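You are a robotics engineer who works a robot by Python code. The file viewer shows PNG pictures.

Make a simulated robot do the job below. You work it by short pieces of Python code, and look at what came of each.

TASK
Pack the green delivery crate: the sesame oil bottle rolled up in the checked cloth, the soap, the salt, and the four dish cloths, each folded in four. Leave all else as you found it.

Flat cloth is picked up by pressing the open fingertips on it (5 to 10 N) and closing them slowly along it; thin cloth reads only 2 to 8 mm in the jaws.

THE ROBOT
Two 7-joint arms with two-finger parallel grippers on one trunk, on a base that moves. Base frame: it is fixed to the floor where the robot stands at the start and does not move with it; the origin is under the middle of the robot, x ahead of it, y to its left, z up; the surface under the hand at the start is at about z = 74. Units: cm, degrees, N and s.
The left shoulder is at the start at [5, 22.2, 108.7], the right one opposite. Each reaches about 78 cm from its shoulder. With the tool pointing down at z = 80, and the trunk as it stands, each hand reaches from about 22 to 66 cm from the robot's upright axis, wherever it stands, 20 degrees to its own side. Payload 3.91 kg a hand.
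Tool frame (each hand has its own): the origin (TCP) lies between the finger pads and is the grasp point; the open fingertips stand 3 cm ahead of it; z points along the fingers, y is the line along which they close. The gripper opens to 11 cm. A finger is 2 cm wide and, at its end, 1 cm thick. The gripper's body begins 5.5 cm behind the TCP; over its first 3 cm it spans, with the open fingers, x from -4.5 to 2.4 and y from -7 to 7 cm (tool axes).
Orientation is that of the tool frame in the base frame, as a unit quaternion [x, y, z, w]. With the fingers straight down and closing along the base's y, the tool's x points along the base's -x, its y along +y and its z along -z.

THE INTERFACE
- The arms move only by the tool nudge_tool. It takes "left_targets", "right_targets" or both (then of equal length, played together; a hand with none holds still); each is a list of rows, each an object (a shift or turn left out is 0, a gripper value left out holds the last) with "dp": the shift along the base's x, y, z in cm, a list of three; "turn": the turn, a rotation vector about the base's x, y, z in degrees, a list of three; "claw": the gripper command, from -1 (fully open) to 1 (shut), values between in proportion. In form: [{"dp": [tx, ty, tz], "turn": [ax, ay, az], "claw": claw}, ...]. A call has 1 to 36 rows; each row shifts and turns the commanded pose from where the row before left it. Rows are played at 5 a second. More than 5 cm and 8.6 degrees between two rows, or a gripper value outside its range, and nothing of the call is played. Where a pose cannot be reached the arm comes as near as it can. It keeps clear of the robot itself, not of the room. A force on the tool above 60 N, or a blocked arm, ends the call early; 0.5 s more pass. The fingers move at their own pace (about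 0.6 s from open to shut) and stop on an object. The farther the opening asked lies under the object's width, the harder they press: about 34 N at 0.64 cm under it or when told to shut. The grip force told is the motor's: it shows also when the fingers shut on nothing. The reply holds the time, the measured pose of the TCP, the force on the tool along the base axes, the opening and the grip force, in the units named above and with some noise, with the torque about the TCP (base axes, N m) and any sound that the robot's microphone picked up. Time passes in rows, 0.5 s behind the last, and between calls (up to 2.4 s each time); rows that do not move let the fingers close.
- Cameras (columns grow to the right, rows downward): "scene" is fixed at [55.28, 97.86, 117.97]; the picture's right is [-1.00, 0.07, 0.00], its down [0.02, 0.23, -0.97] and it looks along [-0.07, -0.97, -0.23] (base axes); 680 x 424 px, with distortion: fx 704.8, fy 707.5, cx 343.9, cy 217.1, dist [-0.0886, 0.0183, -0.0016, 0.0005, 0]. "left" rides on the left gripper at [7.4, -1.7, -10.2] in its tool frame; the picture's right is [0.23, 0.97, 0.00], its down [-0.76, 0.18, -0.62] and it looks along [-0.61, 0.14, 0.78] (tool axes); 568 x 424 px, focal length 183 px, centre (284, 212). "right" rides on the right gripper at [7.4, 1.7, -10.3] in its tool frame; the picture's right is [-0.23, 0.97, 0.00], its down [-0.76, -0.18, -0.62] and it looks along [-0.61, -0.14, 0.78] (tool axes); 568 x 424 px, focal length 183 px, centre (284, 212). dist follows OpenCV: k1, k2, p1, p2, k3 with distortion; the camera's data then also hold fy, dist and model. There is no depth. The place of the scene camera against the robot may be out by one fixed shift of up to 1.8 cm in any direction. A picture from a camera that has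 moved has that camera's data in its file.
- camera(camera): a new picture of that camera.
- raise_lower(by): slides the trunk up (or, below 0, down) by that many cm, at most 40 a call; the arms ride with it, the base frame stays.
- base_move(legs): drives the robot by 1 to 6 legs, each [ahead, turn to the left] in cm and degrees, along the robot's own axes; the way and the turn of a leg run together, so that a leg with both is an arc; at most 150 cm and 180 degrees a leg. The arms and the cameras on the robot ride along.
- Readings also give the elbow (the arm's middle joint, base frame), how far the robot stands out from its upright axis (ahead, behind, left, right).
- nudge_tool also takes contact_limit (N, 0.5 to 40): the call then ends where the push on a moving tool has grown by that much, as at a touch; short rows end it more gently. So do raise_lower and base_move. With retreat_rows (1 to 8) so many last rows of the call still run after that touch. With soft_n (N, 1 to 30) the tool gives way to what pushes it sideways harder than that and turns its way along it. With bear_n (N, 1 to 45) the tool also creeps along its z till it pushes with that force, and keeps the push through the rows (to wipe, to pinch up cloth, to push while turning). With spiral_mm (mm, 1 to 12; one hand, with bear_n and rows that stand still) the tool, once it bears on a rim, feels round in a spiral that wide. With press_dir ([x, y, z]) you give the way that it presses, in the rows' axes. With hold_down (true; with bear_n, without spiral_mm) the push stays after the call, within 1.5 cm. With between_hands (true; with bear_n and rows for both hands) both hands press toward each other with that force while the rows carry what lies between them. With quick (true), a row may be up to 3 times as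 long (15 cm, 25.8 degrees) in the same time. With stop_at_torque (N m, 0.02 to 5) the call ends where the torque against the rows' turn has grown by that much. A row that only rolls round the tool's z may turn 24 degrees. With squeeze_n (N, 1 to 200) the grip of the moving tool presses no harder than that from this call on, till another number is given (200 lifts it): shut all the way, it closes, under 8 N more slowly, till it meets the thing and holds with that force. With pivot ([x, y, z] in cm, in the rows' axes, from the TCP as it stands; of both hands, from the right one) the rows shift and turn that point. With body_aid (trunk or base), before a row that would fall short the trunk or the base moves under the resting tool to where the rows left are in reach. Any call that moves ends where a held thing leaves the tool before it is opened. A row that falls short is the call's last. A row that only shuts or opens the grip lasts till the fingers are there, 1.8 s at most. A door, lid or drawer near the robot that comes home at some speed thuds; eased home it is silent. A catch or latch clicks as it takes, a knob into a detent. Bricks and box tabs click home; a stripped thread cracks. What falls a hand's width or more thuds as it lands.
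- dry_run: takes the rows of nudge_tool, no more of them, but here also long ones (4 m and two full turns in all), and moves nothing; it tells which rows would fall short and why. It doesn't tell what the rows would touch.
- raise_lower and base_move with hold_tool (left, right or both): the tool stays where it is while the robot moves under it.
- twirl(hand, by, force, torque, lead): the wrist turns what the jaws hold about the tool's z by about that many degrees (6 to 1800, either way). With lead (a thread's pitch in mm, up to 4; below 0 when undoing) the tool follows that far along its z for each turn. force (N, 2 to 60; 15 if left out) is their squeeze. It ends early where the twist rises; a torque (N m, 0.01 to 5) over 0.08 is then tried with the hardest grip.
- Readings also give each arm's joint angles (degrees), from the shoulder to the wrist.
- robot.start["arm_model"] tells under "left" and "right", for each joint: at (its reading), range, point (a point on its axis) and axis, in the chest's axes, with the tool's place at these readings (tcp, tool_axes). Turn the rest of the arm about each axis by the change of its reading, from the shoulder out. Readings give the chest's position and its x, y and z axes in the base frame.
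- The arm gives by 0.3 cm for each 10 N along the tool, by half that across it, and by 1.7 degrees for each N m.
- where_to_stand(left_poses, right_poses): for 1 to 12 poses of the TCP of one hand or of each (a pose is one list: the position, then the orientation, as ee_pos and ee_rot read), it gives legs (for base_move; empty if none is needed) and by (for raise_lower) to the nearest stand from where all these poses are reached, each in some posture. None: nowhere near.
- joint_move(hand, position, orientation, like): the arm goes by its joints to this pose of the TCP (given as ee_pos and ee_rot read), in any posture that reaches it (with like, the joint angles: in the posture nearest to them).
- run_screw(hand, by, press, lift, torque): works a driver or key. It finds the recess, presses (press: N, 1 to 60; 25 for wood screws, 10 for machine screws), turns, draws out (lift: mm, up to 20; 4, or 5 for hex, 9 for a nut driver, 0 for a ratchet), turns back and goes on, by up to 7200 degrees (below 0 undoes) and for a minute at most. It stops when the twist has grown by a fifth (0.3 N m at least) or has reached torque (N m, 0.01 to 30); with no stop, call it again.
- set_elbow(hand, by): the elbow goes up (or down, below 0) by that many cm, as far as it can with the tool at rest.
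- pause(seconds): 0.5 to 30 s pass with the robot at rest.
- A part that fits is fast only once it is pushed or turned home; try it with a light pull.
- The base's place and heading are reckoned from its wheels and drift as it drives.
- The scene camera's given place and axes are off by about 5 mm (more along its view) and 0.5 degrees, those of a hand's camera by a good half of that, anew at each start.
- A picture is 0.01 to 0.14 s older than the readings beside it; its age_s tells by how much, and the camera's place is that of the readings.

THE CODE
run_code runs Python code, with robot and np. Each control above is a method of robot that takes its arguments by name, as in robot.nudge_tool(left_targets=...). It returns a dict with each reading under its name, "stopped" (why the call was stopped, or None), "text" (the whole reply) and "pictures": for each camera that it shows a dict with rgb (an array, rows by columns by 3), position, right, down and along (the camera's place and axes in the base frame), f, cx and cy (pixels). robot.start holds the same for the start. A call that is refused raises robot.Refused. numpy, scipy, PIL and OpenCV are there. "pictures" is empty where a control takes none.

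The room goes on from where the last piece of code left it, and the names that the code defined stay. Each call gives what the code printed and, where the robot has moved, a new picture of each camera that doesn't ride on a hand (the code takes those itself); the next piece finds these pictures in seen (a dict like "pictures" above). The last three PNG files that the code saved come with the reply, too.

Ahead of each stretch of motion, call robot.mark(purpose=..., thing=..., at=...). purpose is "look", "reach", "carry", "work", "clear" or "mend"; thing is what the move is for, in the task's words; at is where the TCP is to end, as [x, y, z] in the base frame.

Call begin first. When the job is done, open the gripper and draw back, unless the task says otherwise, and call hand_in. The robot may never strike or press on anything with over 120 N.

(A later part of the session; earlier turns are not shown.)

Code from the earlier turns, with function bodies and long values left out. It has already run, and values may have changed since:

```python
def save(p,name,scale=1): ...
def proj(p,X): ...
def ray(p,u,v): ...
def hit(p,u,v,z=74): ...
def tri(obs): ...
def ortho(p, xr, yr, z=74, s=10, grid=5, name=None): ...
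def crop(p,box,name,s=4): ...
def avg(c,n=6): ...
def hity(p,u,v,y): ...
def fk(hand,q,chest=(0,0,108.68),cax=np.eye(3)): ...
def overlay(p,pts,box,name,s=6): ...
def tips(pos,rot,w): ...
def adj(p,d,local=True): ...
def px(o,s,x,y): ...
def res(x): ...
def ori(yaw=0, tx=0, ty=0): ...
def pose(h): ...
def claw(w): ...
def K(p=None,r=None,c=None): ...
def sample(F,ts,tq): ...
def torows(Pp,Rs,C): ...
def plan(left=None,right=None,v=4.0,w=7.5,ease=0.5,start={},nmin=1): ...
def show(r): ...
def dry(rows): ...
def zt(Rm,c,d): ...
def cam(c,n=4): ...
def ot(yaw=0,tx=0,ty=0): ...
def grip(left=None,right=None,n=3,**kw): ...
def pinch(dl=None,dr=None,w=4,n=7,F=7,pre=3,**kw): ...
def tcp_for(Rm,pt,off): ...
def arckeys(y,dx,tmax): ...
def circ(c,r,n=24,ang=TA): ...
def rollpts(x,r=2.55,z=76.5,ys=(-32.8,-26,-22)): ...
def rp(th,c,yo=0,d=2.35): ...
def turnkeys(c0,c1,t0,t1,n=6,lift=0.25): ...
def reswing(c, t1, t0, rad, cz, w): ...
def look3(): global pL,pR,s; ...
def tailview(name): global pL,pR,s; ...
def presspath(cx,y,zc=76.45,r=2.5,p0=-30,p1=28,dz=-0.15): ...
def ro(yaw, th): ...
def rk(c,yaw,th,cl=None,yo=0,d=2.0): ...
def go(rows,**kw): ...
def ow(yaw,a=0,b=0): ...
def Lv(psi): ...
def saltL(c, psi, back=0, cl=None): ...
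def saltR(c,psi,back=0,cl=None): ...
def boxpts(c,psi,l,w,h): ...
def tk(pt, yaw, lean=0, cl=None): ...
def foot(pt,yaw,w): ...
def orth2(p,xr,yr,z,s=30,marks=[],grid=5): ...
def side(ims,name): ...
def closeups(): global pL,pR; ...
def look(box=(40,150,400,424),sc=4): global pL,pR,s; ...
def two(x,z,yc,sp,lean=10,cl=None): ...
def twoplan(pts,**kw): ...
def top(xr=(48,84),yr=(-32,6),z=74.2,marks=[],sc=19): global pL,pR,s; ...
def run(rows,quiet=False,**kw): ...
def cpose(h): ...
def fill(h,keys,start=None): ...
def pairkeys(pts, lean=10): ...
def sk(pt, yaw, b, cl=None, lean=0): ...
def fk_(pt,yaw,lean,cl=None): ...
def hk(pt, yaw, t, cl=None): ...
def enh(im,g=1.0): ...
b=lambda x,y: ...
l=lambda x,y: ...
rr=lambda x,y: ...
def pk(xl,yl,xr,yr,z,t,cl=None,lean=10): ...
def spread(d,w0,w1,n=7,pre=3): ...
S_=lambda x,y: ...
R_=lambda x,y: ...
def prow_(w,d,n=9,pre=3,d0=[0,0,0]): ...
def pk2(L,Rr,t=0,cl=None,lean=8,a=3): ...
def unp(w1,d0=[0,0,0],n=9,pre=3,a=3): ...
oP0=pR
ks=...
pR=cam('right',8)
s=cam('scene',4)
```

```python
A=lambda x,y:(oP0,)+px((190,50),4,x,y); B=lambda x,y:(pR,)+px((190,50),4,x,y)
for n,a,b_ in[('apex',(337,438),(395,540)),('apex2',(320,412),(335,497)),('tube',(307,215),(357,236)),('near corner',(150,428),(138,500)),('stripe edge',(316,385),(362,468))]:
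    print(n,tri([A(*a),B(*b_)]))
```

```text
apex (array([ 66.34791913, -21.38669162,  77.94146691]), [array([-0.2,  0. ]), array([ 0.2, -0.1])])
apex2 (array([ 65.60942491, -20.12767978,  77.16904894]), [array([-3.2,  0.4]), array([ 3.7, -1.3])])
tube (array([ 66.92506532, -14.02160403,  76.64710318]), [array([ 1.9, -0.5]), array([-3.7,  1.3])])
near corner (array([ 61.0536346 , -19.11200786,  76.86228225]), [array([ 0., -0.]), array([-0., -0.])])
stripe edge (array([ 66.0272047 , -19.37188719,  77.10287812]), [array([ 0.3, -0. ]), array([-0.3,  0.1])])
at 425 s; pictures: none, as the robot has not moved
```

```python
r=run(plan(right=[fk_([66.1,-20.9,76.35],-90,-35,claw(3.2)),fk_([66.1,-20.9,76.3],-90,-35,claw(1.2)),fk_([66.1,-20.9,76.3],-90,-35,1)],v=[1.2,0.1,0.1],nmin=6))
assert r['right_grip_width']>0.18
ks=[fk_([66.2,-21.2,77.2],-90,-14,1),fk_([66.4,-21.7,77.6],-91,10,1),fk_([66.6,-22.2,77.5],-92,35,1),fk_([66.8,-22.6,77.2],-93,58,1)]
r=go(plan(right=ks,v=2,w=7.8))
pR=cam('right',8);s=cam('scene',8)
side([orth2(pR,(57,78),(-30,-8),74.3,32),orth2(pR,(57,78),(-30,-8),75.5,32)],'a.png')
crop(s,(150,240,290,370),'c.png',8)
```

```text
t 426.9 stopped=None
 l p[56.35, 25.7, 88.1] z[-0.01 -0.24 -0.97] x[ 0.   -0.97  0.24] F[0.5, -1.1, 0.0] w4.25 g0 q[101, 81, -107, 133, -83, 74, -40] el[37.2, 51.6, 109.4]
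 r p[66.06, -19.19, 78.75] z[-0.   -0.57 -0.82] x[ 0.    0.82 -0.57] F[-0.4, -0.1, -0.9] w0.18 g33 q[88, 26, -115, 101, -104, 99, -11] el[58.6, -33.2, 106.8]
 base [26.02, 0.07, 0.2] chest [25.9, 0.18, 108.66] 
 right joints allow a turn about the tool's z of: [190.0, -160.0]
Traceback (most recent call last):
  File "code139", line 2, in <module>
    assert r['right_grip_width']>0.18
           ^^^^^^^^^^^^^^^^^^^^^^^^^^
AssertionError
at 427 s; pictures: scene
```

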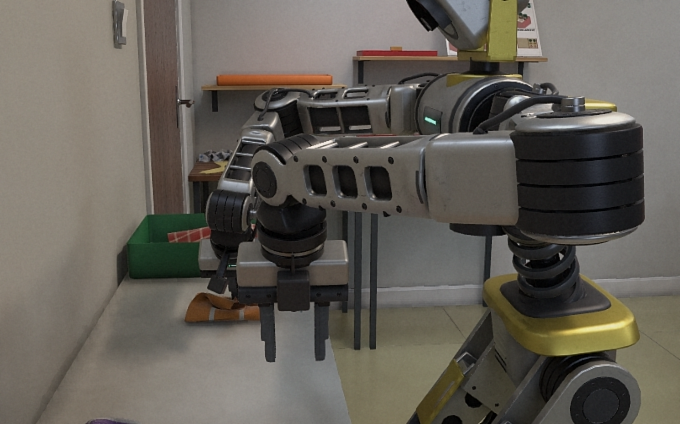

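```python
pR=cam('right',12)
enh(crop(pR,(200,70,380,220),'b.png',7)).save('b.png')
```

```text
at 427 s; pictures: b.png
```

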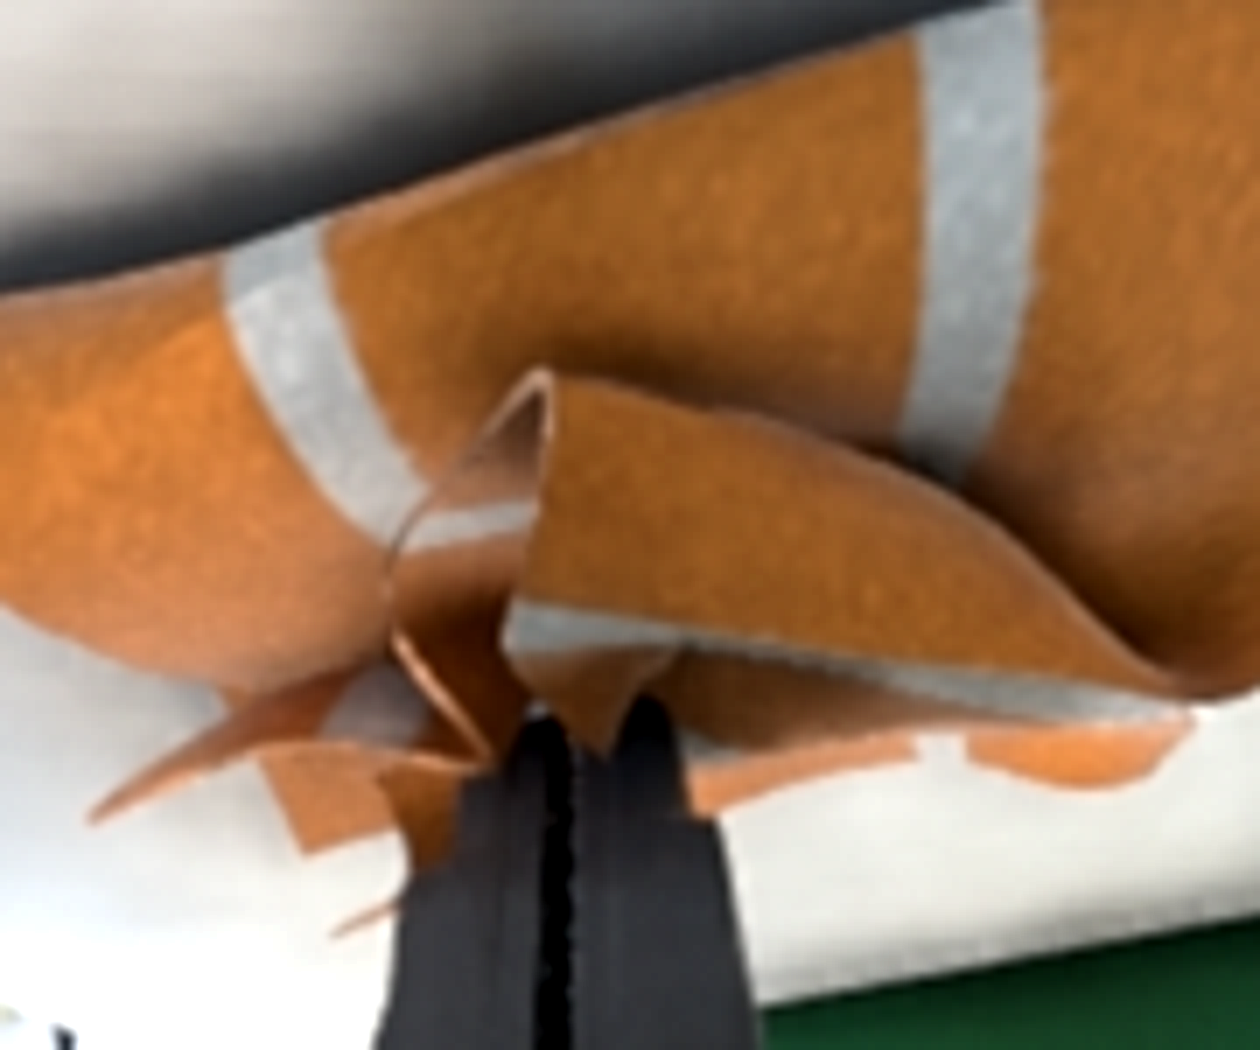

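```python
ks=[fk_([66.2,-21.2,77.2],-90,-14,1),fk_([66.4,-21.8,77.6],-91,10,1),fk_([66.6,-22.5,77.5],-92,35,1),fk_([66.8,-23.1,77.2],-93,58,1)]
r=go(plan(right=ks,v=2,w=7.8))
pR=cam('right',8);s=cam('scene',8)
side([orth2(pR,(57,78),(-30,-8),74.3,32),orth2(pR,(57,78),(-30,-8),75.5,32)],'a.png')
crop(s,(150,240,290,370),'c.png',8)
```

```text
13 rows: every row is in reach
t 430.0 stopped=None
 l p[56.35, 25.71, 88.09] z[-0.01 -0.24 -0.97] x[ 0.   -0.97  0.24] F[0.4, -0.9, -0.3] w4.25 g0 q[101, 81, -107, 133, -84, 74, -40] el[37.2, 51.6, 109.4]
 r p[66.64, -25.67, 78.75] z[ 0.05  0.84 -0.53] x[0.03 0.53 0.85] F[-1.2, 1.1, -0.2] w0.18 g34 q[60, 70, -90, 89, -32, 56, -104] el[41.6, -49.3, 102.7]
 base [26.02, 0.07, 0.2] chest [25.9, 0.18, 108.74] 
 right joints allow a turn about the tool's z of: [300.0, -70.0]
at 430 s; pictures: scene, a.png, c.png
```

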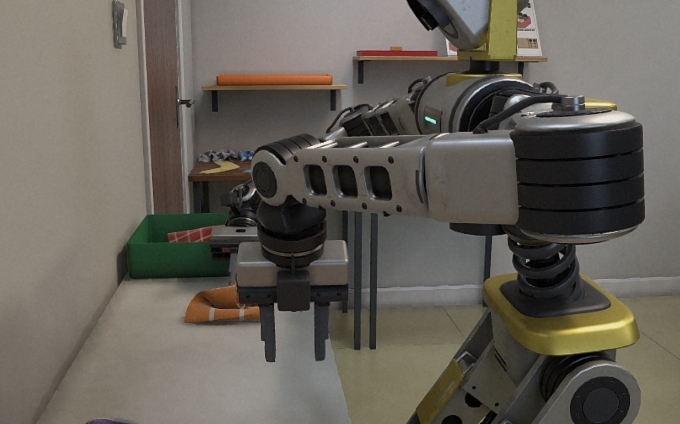

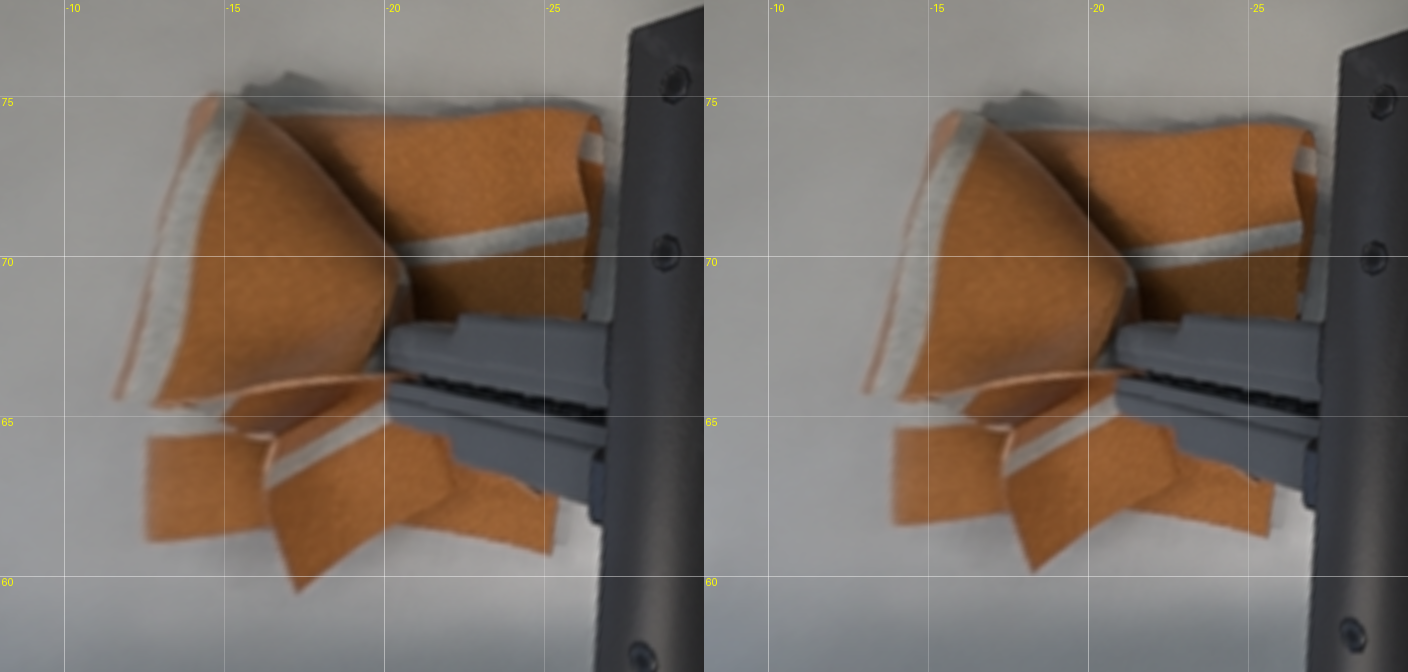

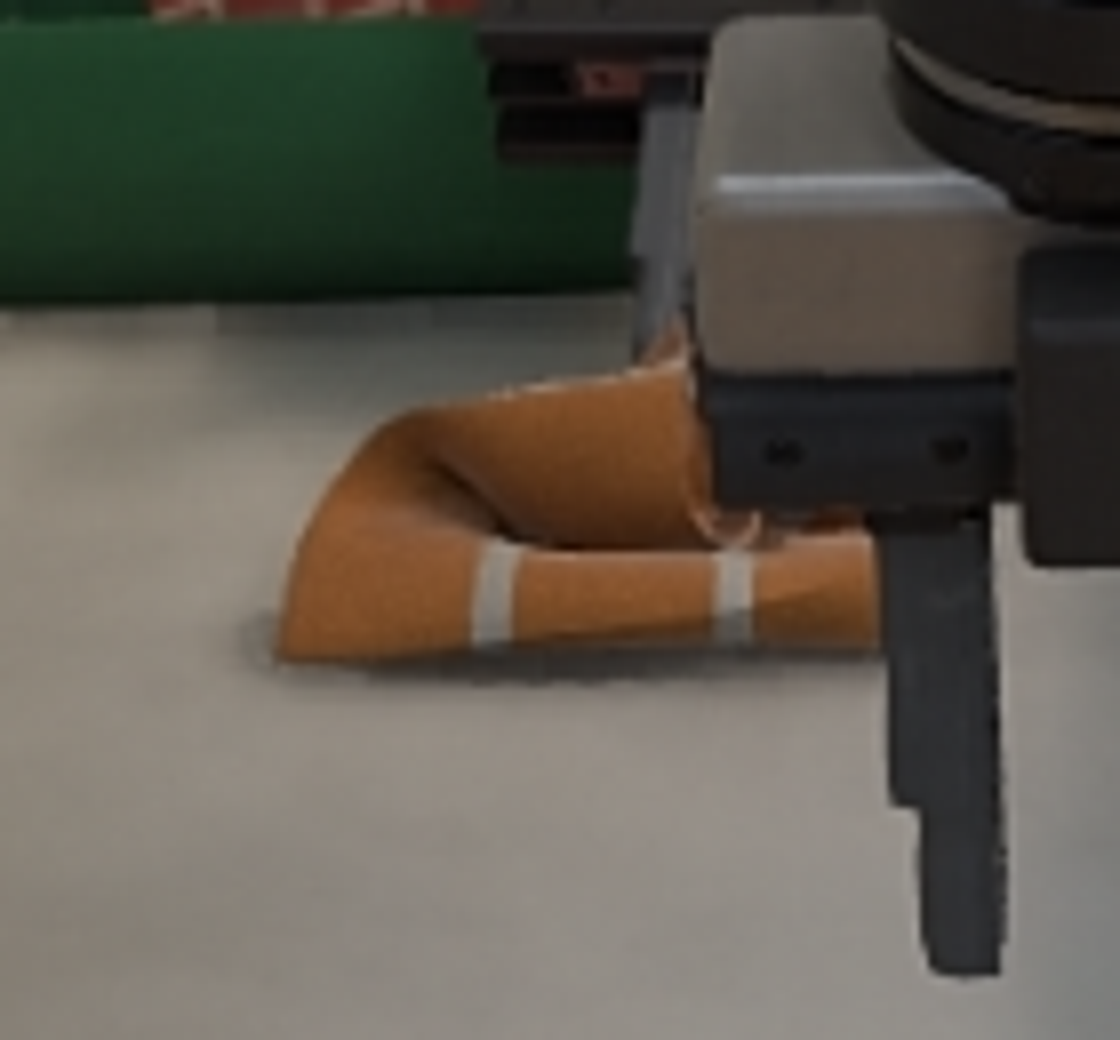

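```python
robot.mark(purpose='mend',thing='orange dish cloth',at=[67.3,-14.8,83.5])
ks=[fk_([66.8,-23.8,77.2],-93,58,claw(1.8)),fk_([66.8,-25.5,78.3],-93,54,claw(3.4)),fk_([67,-24.5,82],-105,36,claw(3.6)),fk_([67.3,-19,83],-145,12,claw(3.6)),fk_([67.3,-14.8,80.8],-172,0,claw(3.6))]
r=go(plan(right=ks,v=[0.5,1.2,2,2.5,2.5],w=7.9))
pR=cam('right',8);s=cam('scene',8)
side([orth2(pR,(57,78),(-30,-8),74.3,32),orth2(pR,(57,78),(-30,-8),77,32,foot([67.3,-14.8,74],-172,3.6))],'a.png')
crop(s,(150,240,290,370),'c.png',8)
```

```text
18 rows: every row is in reach
t 434.1 stopped=None
 l p[56.34, 25.7, 88.1] z[-0.01 -0.24 -0.97] x[ 0.   -0.97  0.24] F[0.3, -1.3, -0.5] w4.25 g0 q[101, 81, -107, 133, -84, 74, -40] el[37.2, 51.6, 109.4]
 r p[67.27, -14.76, 83.8] z[ 0.  0. -1.] x[0.99 0.14 0.  ] F[1.2, -1.4, 0.2] w3.67 g0 q[86, 42, -96, 108, -96, 83, 59] el[54.5, -40.3, 106.7]
 base [26.02, 0.07, 0.2] chest [25.89, 0.17, 108.73] 
 right joints allow a turn about the tool's z of: [110.0, -230.0]
at 434 s; pictures: scene, a.png, c.png
```

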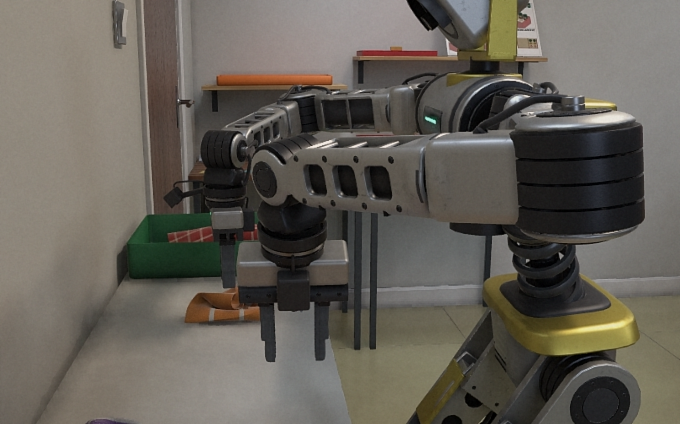

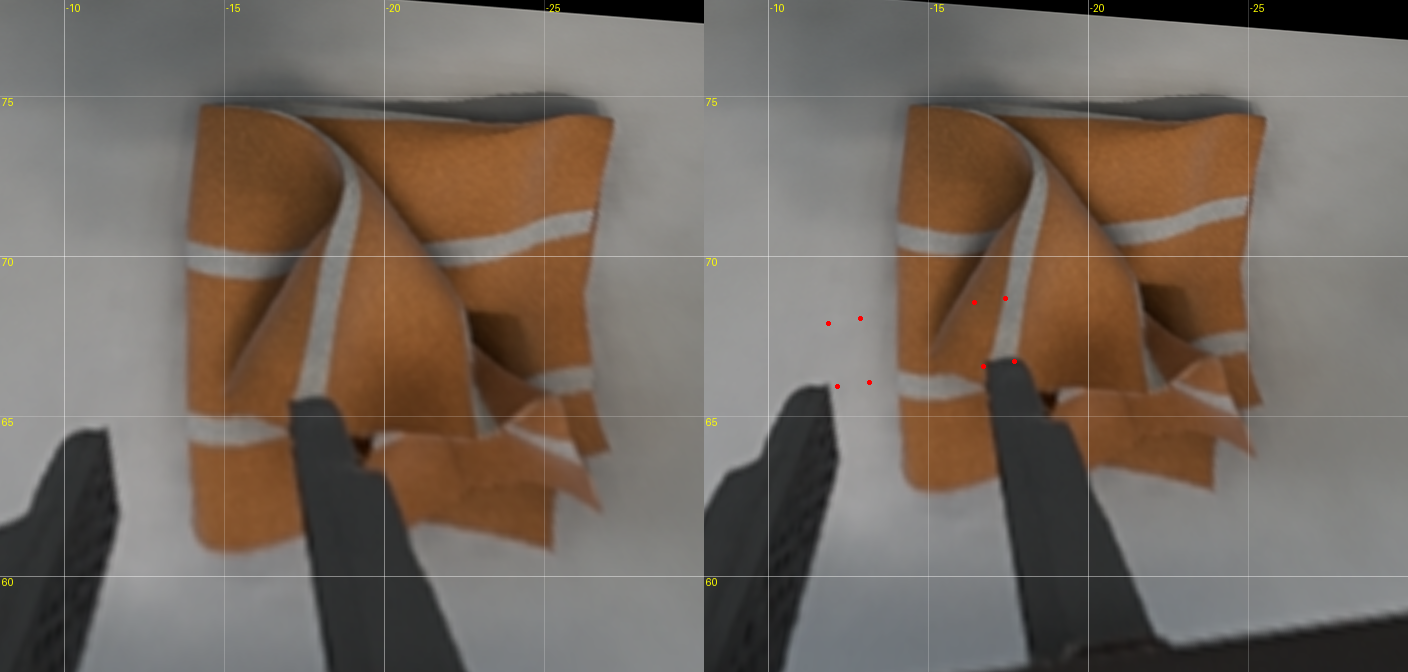

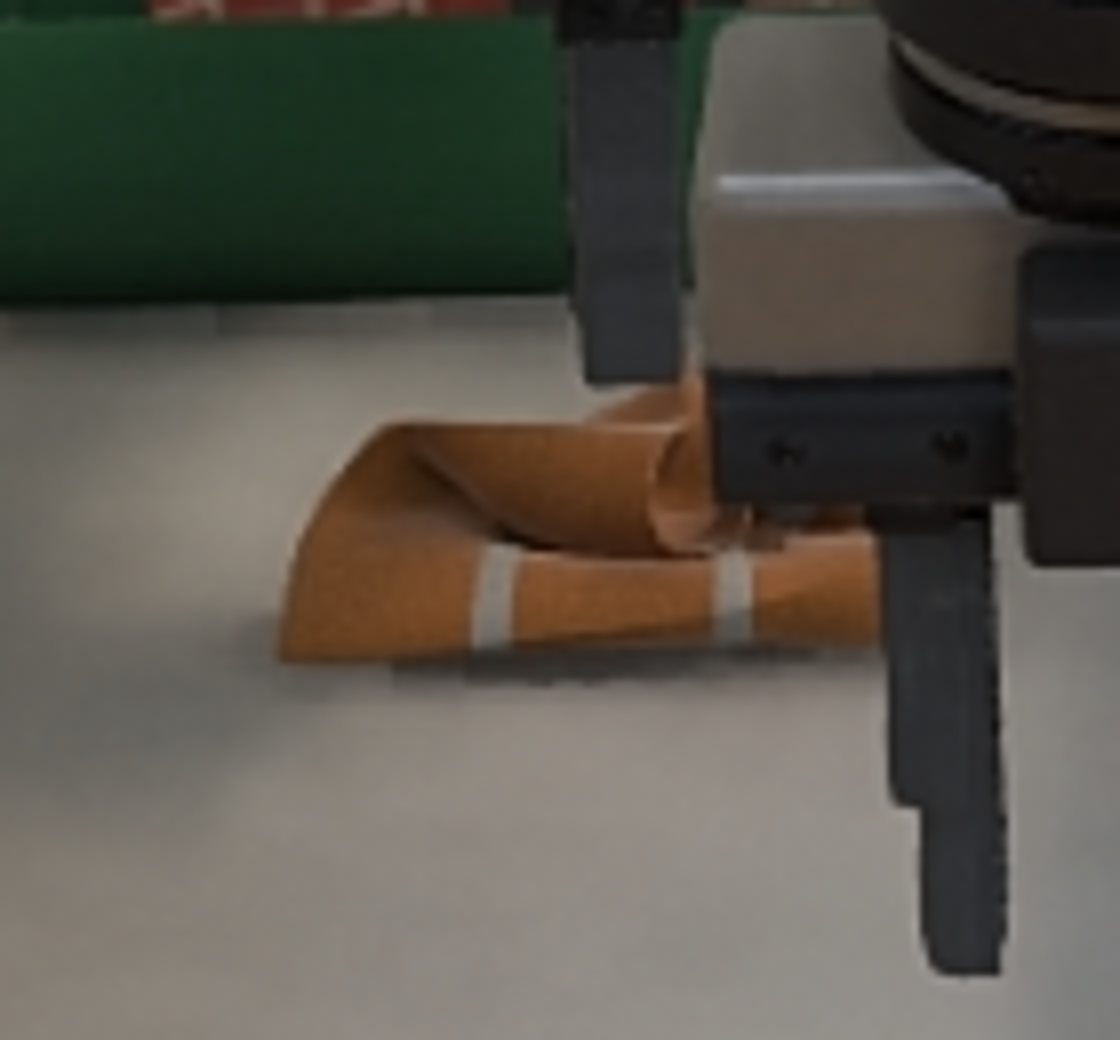

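```python
r=run(plan(right=[fk_([67.7,-16.6,78.6],-188,0,claw(4.2)),fk_([67.7,-16.6,76.3],-188,0,claw(4.2))],v=1.3,w=7),quiet=True)
r=run({'right':[{'claw':claw(w_)} for w_ in(3.2,2.2,1.2,0)]+[{'claw':1}]})
pR=cam('right',4);s=cam('scene',4)
crop(pR,(164,40,404,240),'b.png',4);crop(s,(150,240,290,370),'c.png',8)
```

```text
t 437.6 stopped=None
 l p[56.35, 25.7, 88.1] z[-0.01 -0.24 -0.97] x[ 0.   -0.97  0.24] F[0.2, -1.2, -0.6] w4.25 g0 q[101, 81, -107, 133, -83, 74, -40] el[37.2, 51.6, 109.4]
 r p[67.73, -16.62, 79.31] z[ 0.01 -0.   -1.  ] x[ 0.99 -0.14  0.01] F[-1.1, -0.3, 0.3] w0.83 g20 q[82, 44, -99, 106, -101, 77, 73] el[53.7, -41.0, 105.0]
 base [26.02, 0.07, 0.2] chest [25.9, 0.18, 108.66] 
 right joints allow a turn about the tool's z of: [100.0, -240.0]
at 438 s; pictures: scene, b.png, c.png
```

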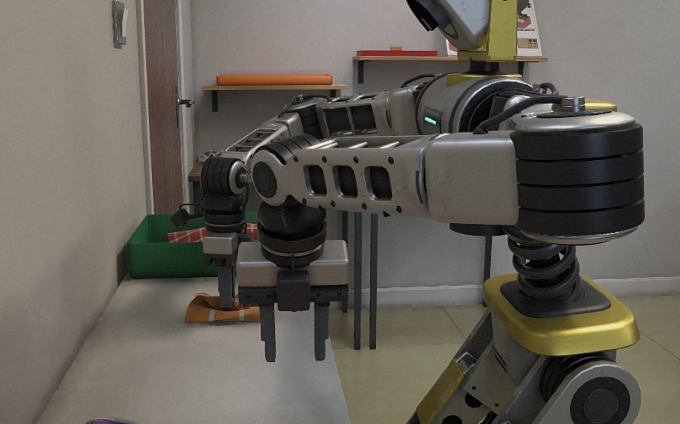

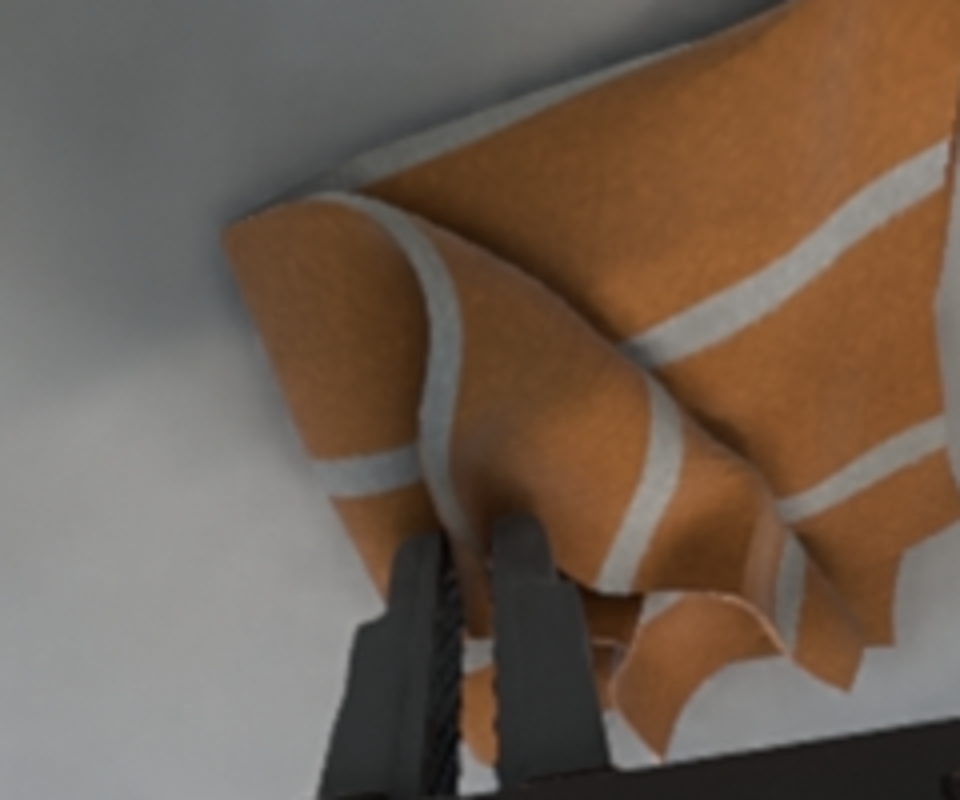

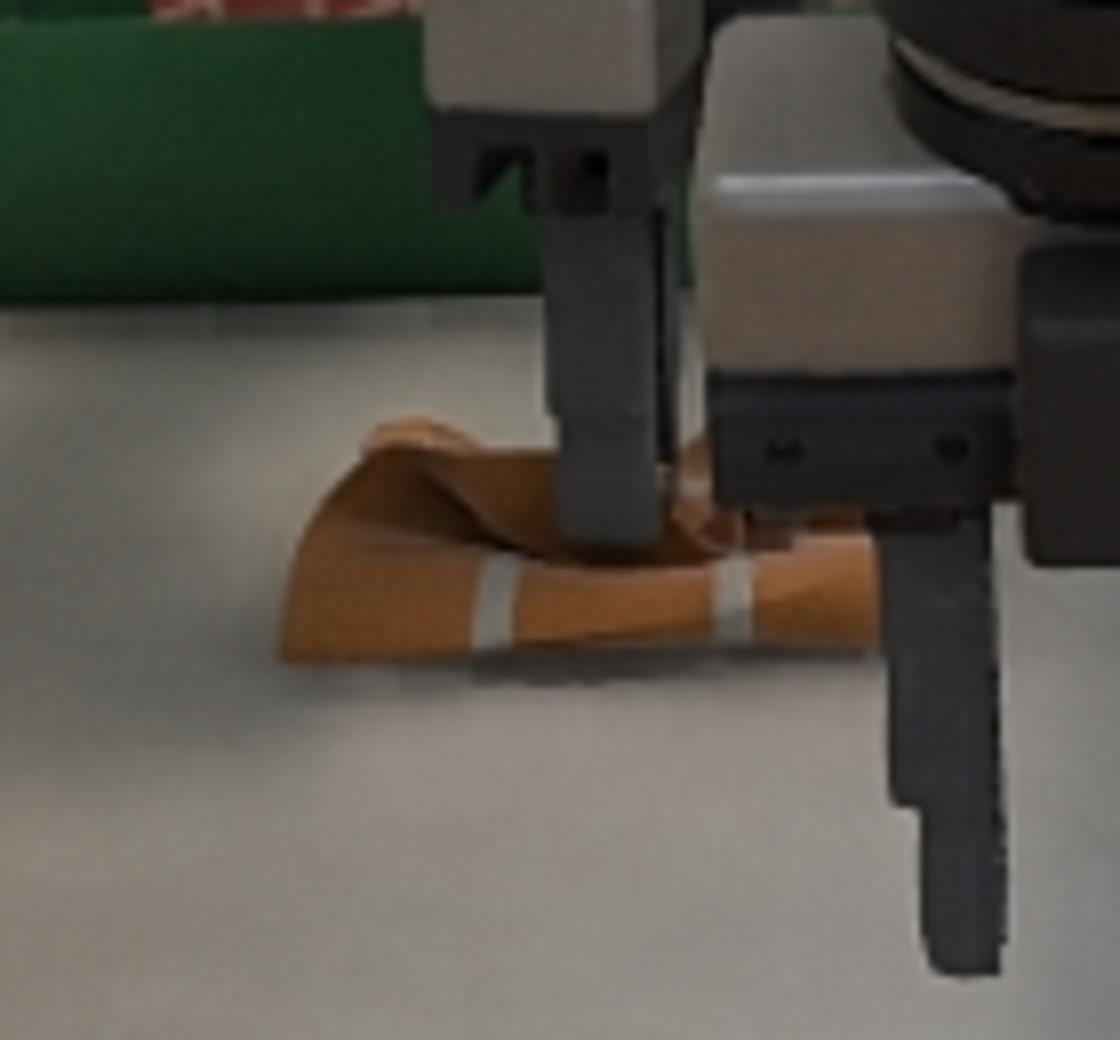

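```python
robot.mark(purpose='work',thing='orange dish cloth',at=[74,-25,79.8])
ks=[hk([68.1,-18.4,78.2],-173,-3),hk([69.9,-21.8,79],-140,-8),hk([72.3,-24.2,78.2],-112,-14),hk([73.3,-25.2,76.9],-95,-18)]
r=go(plan(right=ks,v=2,w=7.5))
pR=cam('right',8);s=cam('scene',8)
side([orth2(pR,(57,78),(-30,-8),74.3,32),orth2(pR,(57,78),(-30,-8),75.5,32)],'a.png')
crop(s,(150,240,290,370),'c.png',8)
```

```text
14 rows: every row is in reach
t 441.0 stopped=None
 l p[56.34, 25.7, 88.1] z[-0.01 -0.24 -0.97] x[ 0.   -0.97  0.24] F[0.2, -1.1, -0.9] w4.25 g0 q[101, 81, -107, 133, -84, 74, -40] el[37.2, 51.6, 109.4]
 r p[74.17, -25.26, 79.83] z[-0.3   0.02 -0.95] x[ 0.09  1.   -0.  ] F[-1.1, 0.3, -1.6] w0.25 g34 q[81, 39, -96, 70, -82, 91, -54] el[55.2, -39.0, 104.7]
 base [26.02, 0.07, 0.2] chest [25.89, 0.18, 108.73] 
 right joints allow a turn about the tool's z of: [230.0, -110.0]
at 441 s; pictures: scene, a.png, c.png
```

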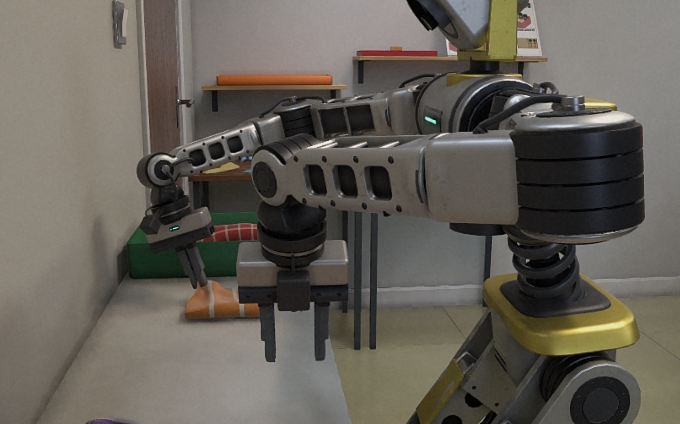

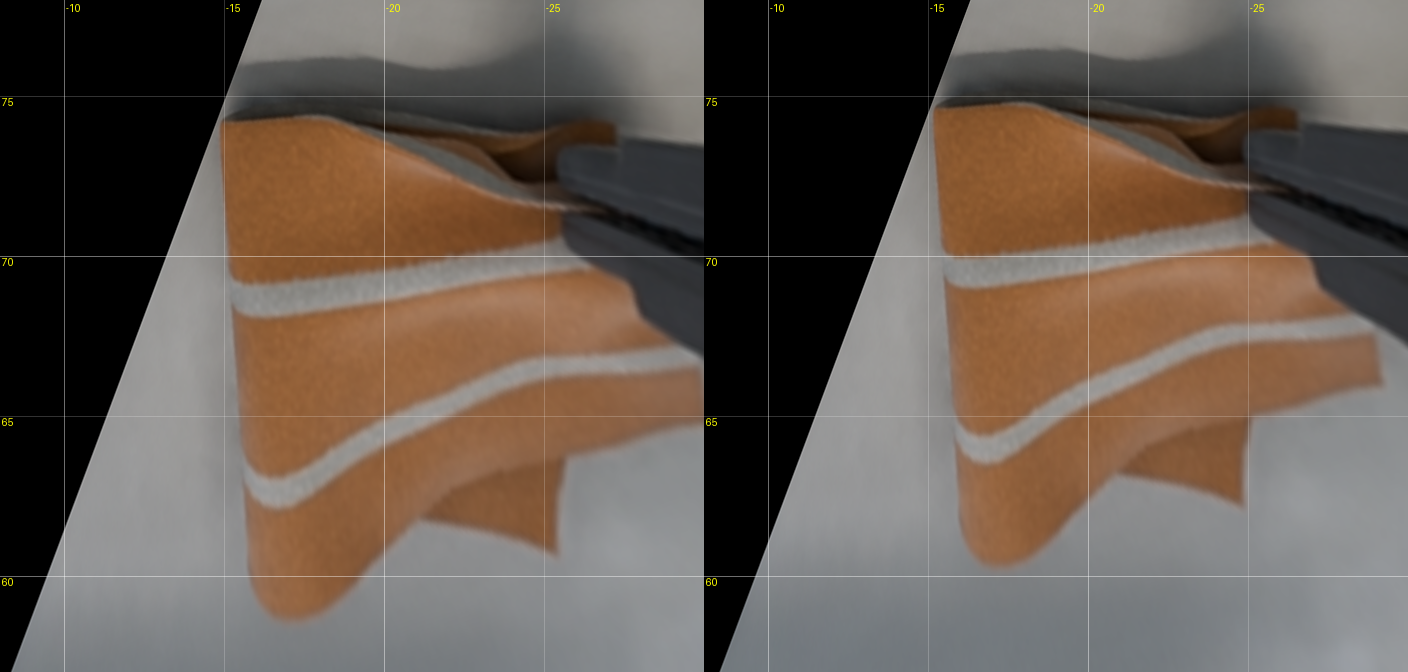

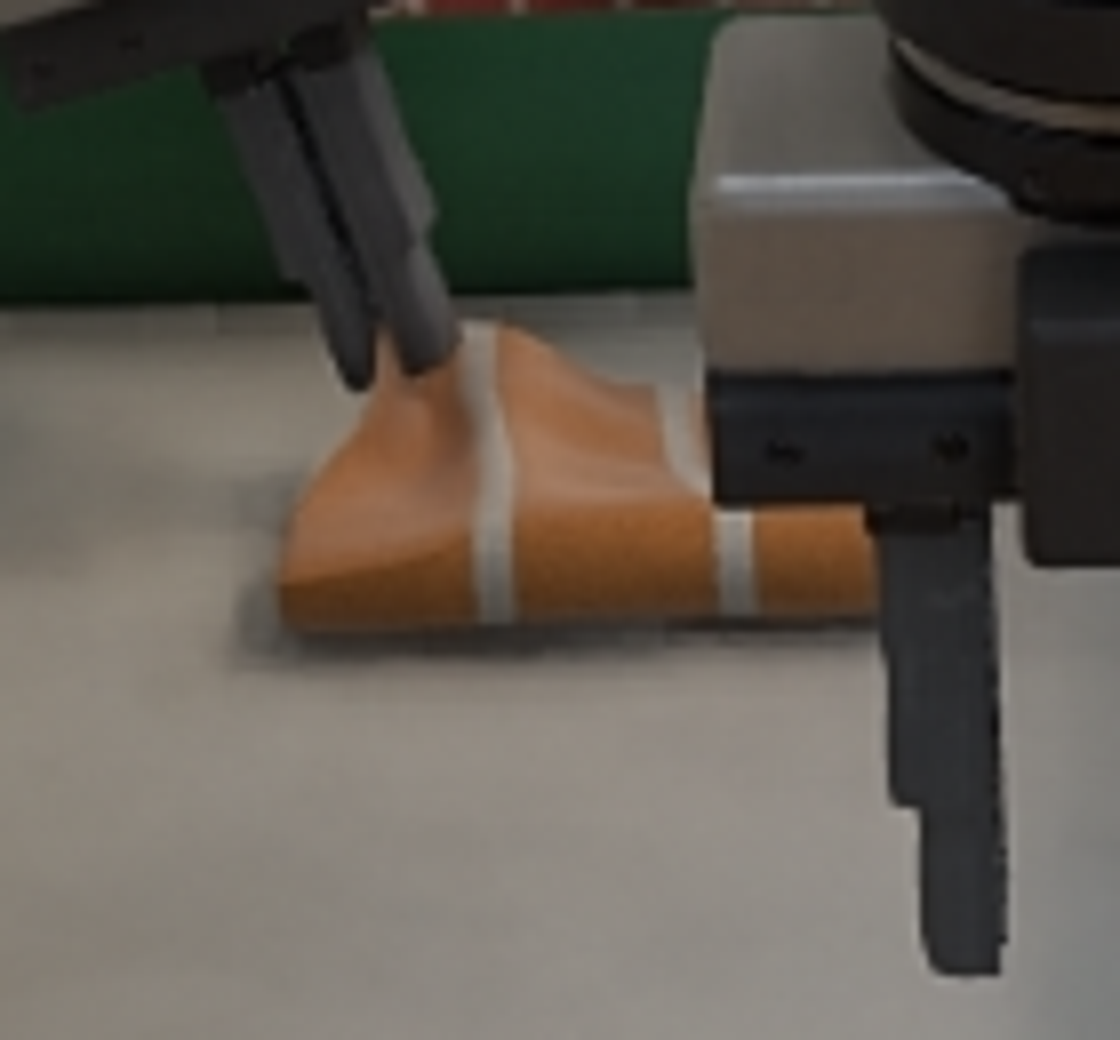

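```python
r=go(plan(right=[hk([71.4,-23.4,76.7],-103,-18)],v=1.0,w=5),quiet=True)
pR=cam('right',8);s=cam('scene',8)
side([orth2(pR,(57,78),(-30,-8),74.3,32),orth2(pR,(57,78),(-30,-8),75.5,32)],'a.png')
crop(s,(150,240,290,370),'c.png',8)
```

```text
4 rows: every row is in reach
at 442 s; pictures: scene, a.png, c.png
```

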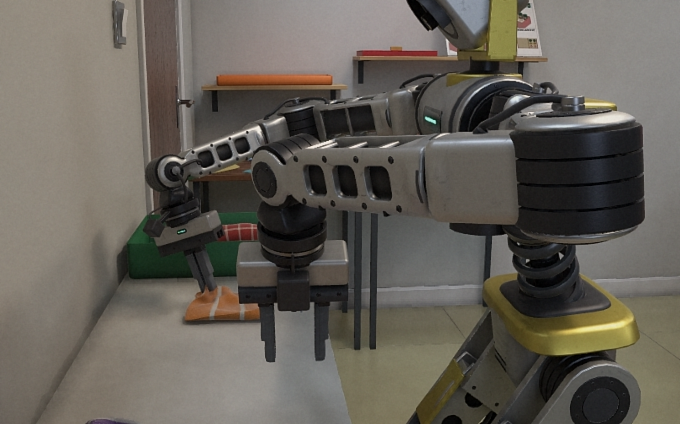

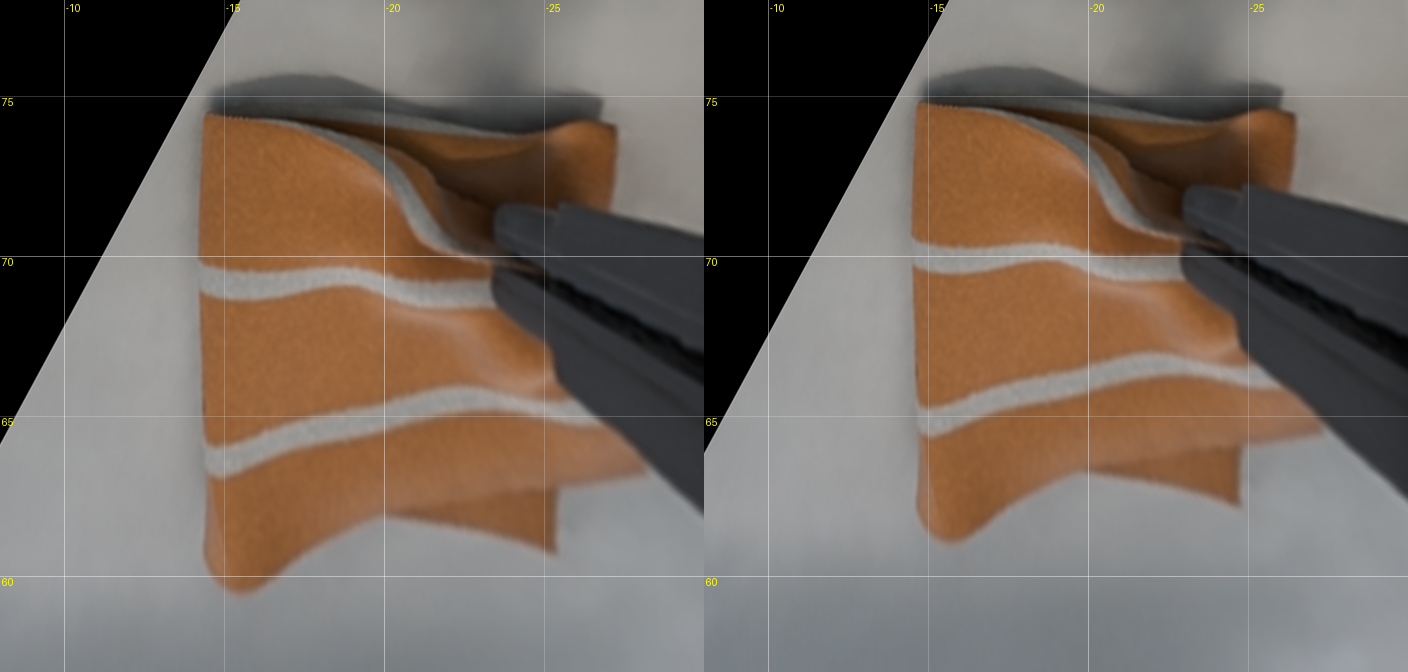

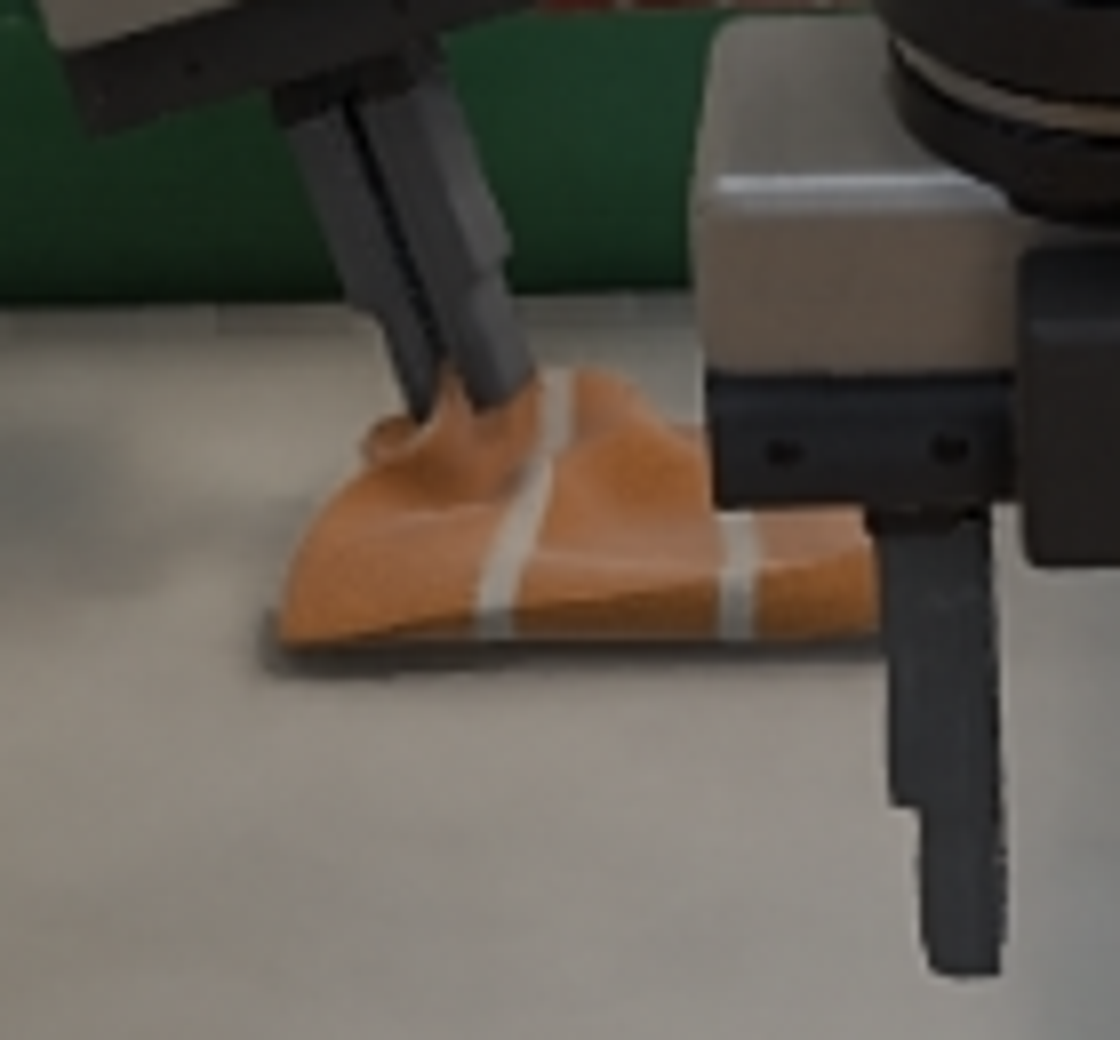

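```python
robot.mark(purpose='clear',thing='orange dish cloth',at=[68,-16,83])
ks=[hk([71.2,-22.8,76.6],-105,-18,1),hk([72,-22.9,77.1],-105,-17,claw(2.2)),hk([72.3,-22.5,79.6],-110,-12,claw(3.5)),hk([70.5,-19.5,81.5],-145,-4,claw(4.6)),hk([68,-16,80],-180,0,claw(4.6))]
r=go(plan(right=ks,v=[0.8,0.6,1.5,2.5,2.5],w=7.8))
pR=cam('right',8);s=cam('scene',8)
side([orth2(pR,(57,78),(-30,-8),74.3,32),orth2(pR,(57,78),(-30,-8),75.5,32,foot([68,-16,74],-180,4.6))],'a.png')
crop(s,(150,240,290,370),'c.png',8)
```

```text
15 rows: every row is in reach
t 445.6 stopped=None
 l p[56.35, 25.7, 88.1] z[-0.01 -0.24 -0.97] x[ 0.   -0.97  0.24] F[0.4, -1.7, -1.3] w4.25 g0 q[101, 81, -107, 133, -83, 74, -40] el[37.2, 51.6, 109.4]
 r p[67.93, -16.02, 82.97] z[ 0. -0. -1.] x[ 1.    0.01 -0.  ] F[-0.6, -1.5, -0.7] w4.46 g0 q[86, 43, -97, 107, -96, 81, 65] el[54.0, -40.9, 106.7]
 base [26.02, 0.07, 0.2] chest [25.9, 0.17, 108.67] 
 right joints allow a turn about the tool's z of: [110.0, -230.0]
at 446 s; pictures: scene, a.png, c.png
```

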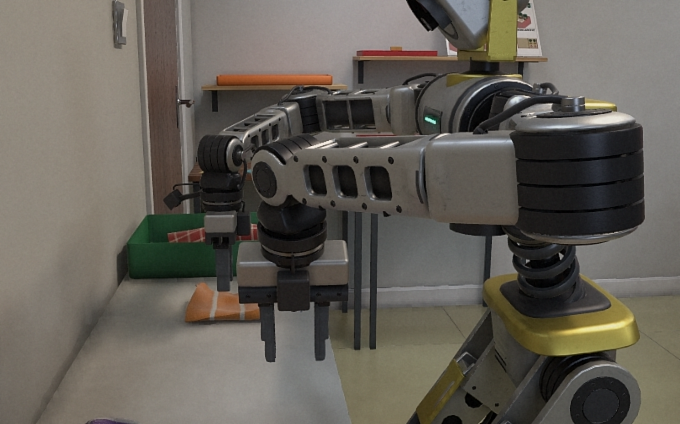

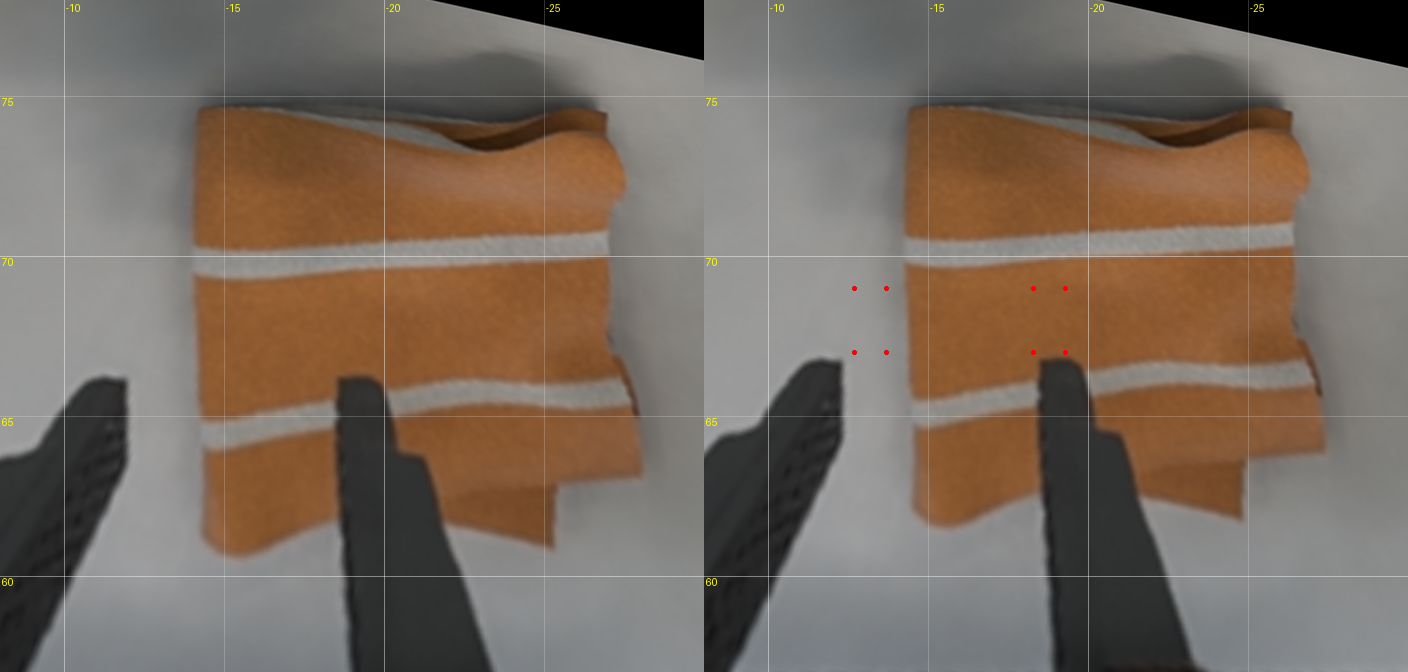

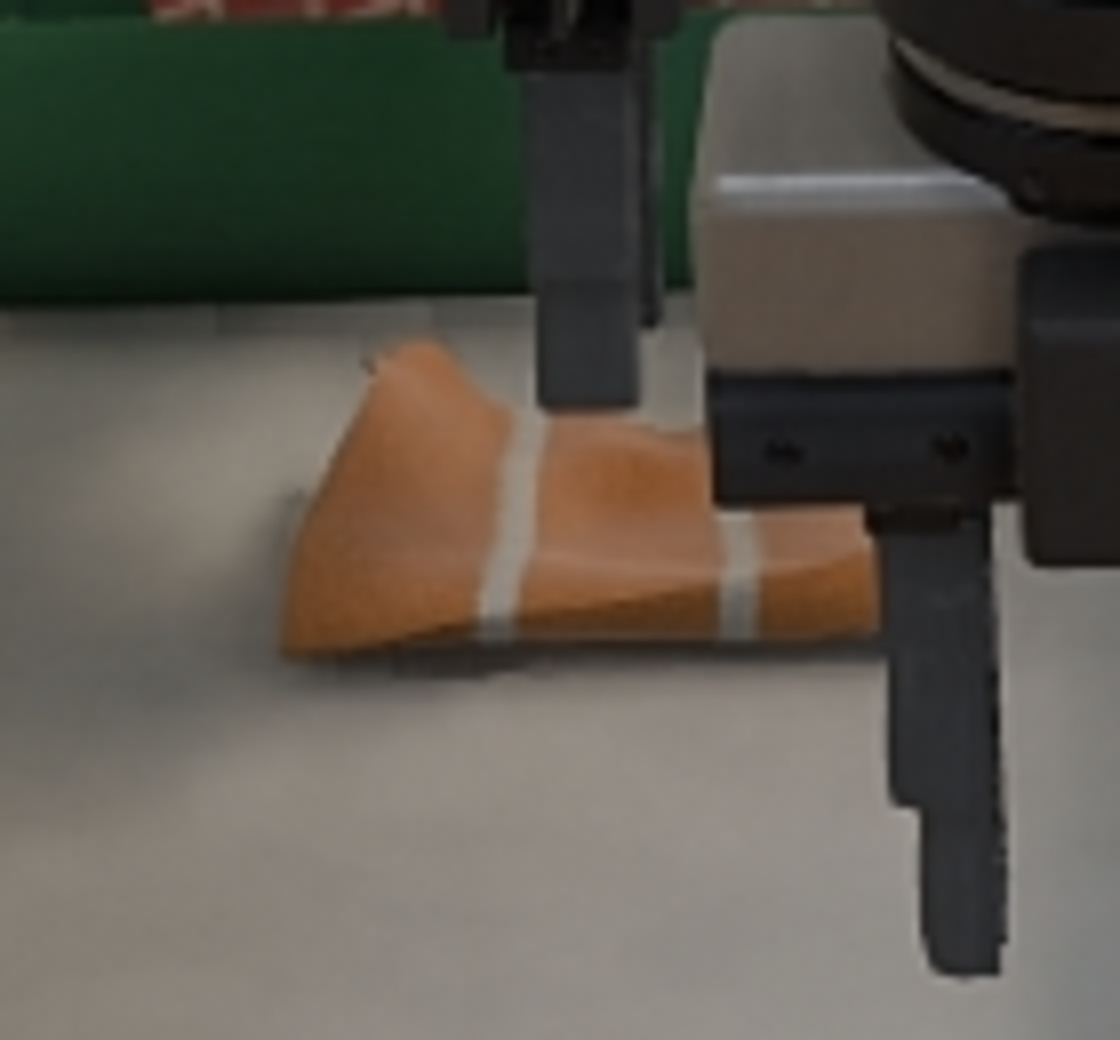

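```python
robot.mark(purpose='reach',thing='orange dish cloth',at=[68.1,-15.9,77.9])
r=run(plan(right=[fk_([68.1,-15.9,74.9],-181,0,claw(4.6))],v=1.7),quiet=True)
robot.mark(purpose='work',thing='orange dish cloth',at=[68.1,-17.8,77.4])
r=pinch(dr=-1.9*Lv(89),w=4.6,n=8,F=7)
pR=cam('right',4);s=cam('scene',4)
crop(pR,(164,40,404,240),'b.png',4);crop(s,(150,240,290,370),'c.png',8)
```

```text
t 450.0 stopped=None
 l p[56.33, 25.71, 88.1] z[-0.01 -0.24 -0.97] x[ 0.   -0.97  0.24] F[0.3, -1.2, -1.3] w4.25 g0 q[101, 81, -107, 133, -84, 74, -40] el[37.2, 51.6, 109.5]
 r p[68.16, -17.71, 77.34] z[-0.    0.01 -1.  ] x[ 1.   -0.02 -0.  ] F[-0.8, -1.2, 5.6] w0.32 g34 q[80, 44, -101, 103, -101, 74, 63] el[53.4, -41.2, 104.5]
 base [26.02, 0.07, 0.2] chest [25.87, 0.19, 108.8] 
 right joints allow a turn about the tool's z of: [110.0, -230.0]
at 450 s; pictures: scene, b.png, c.png
```

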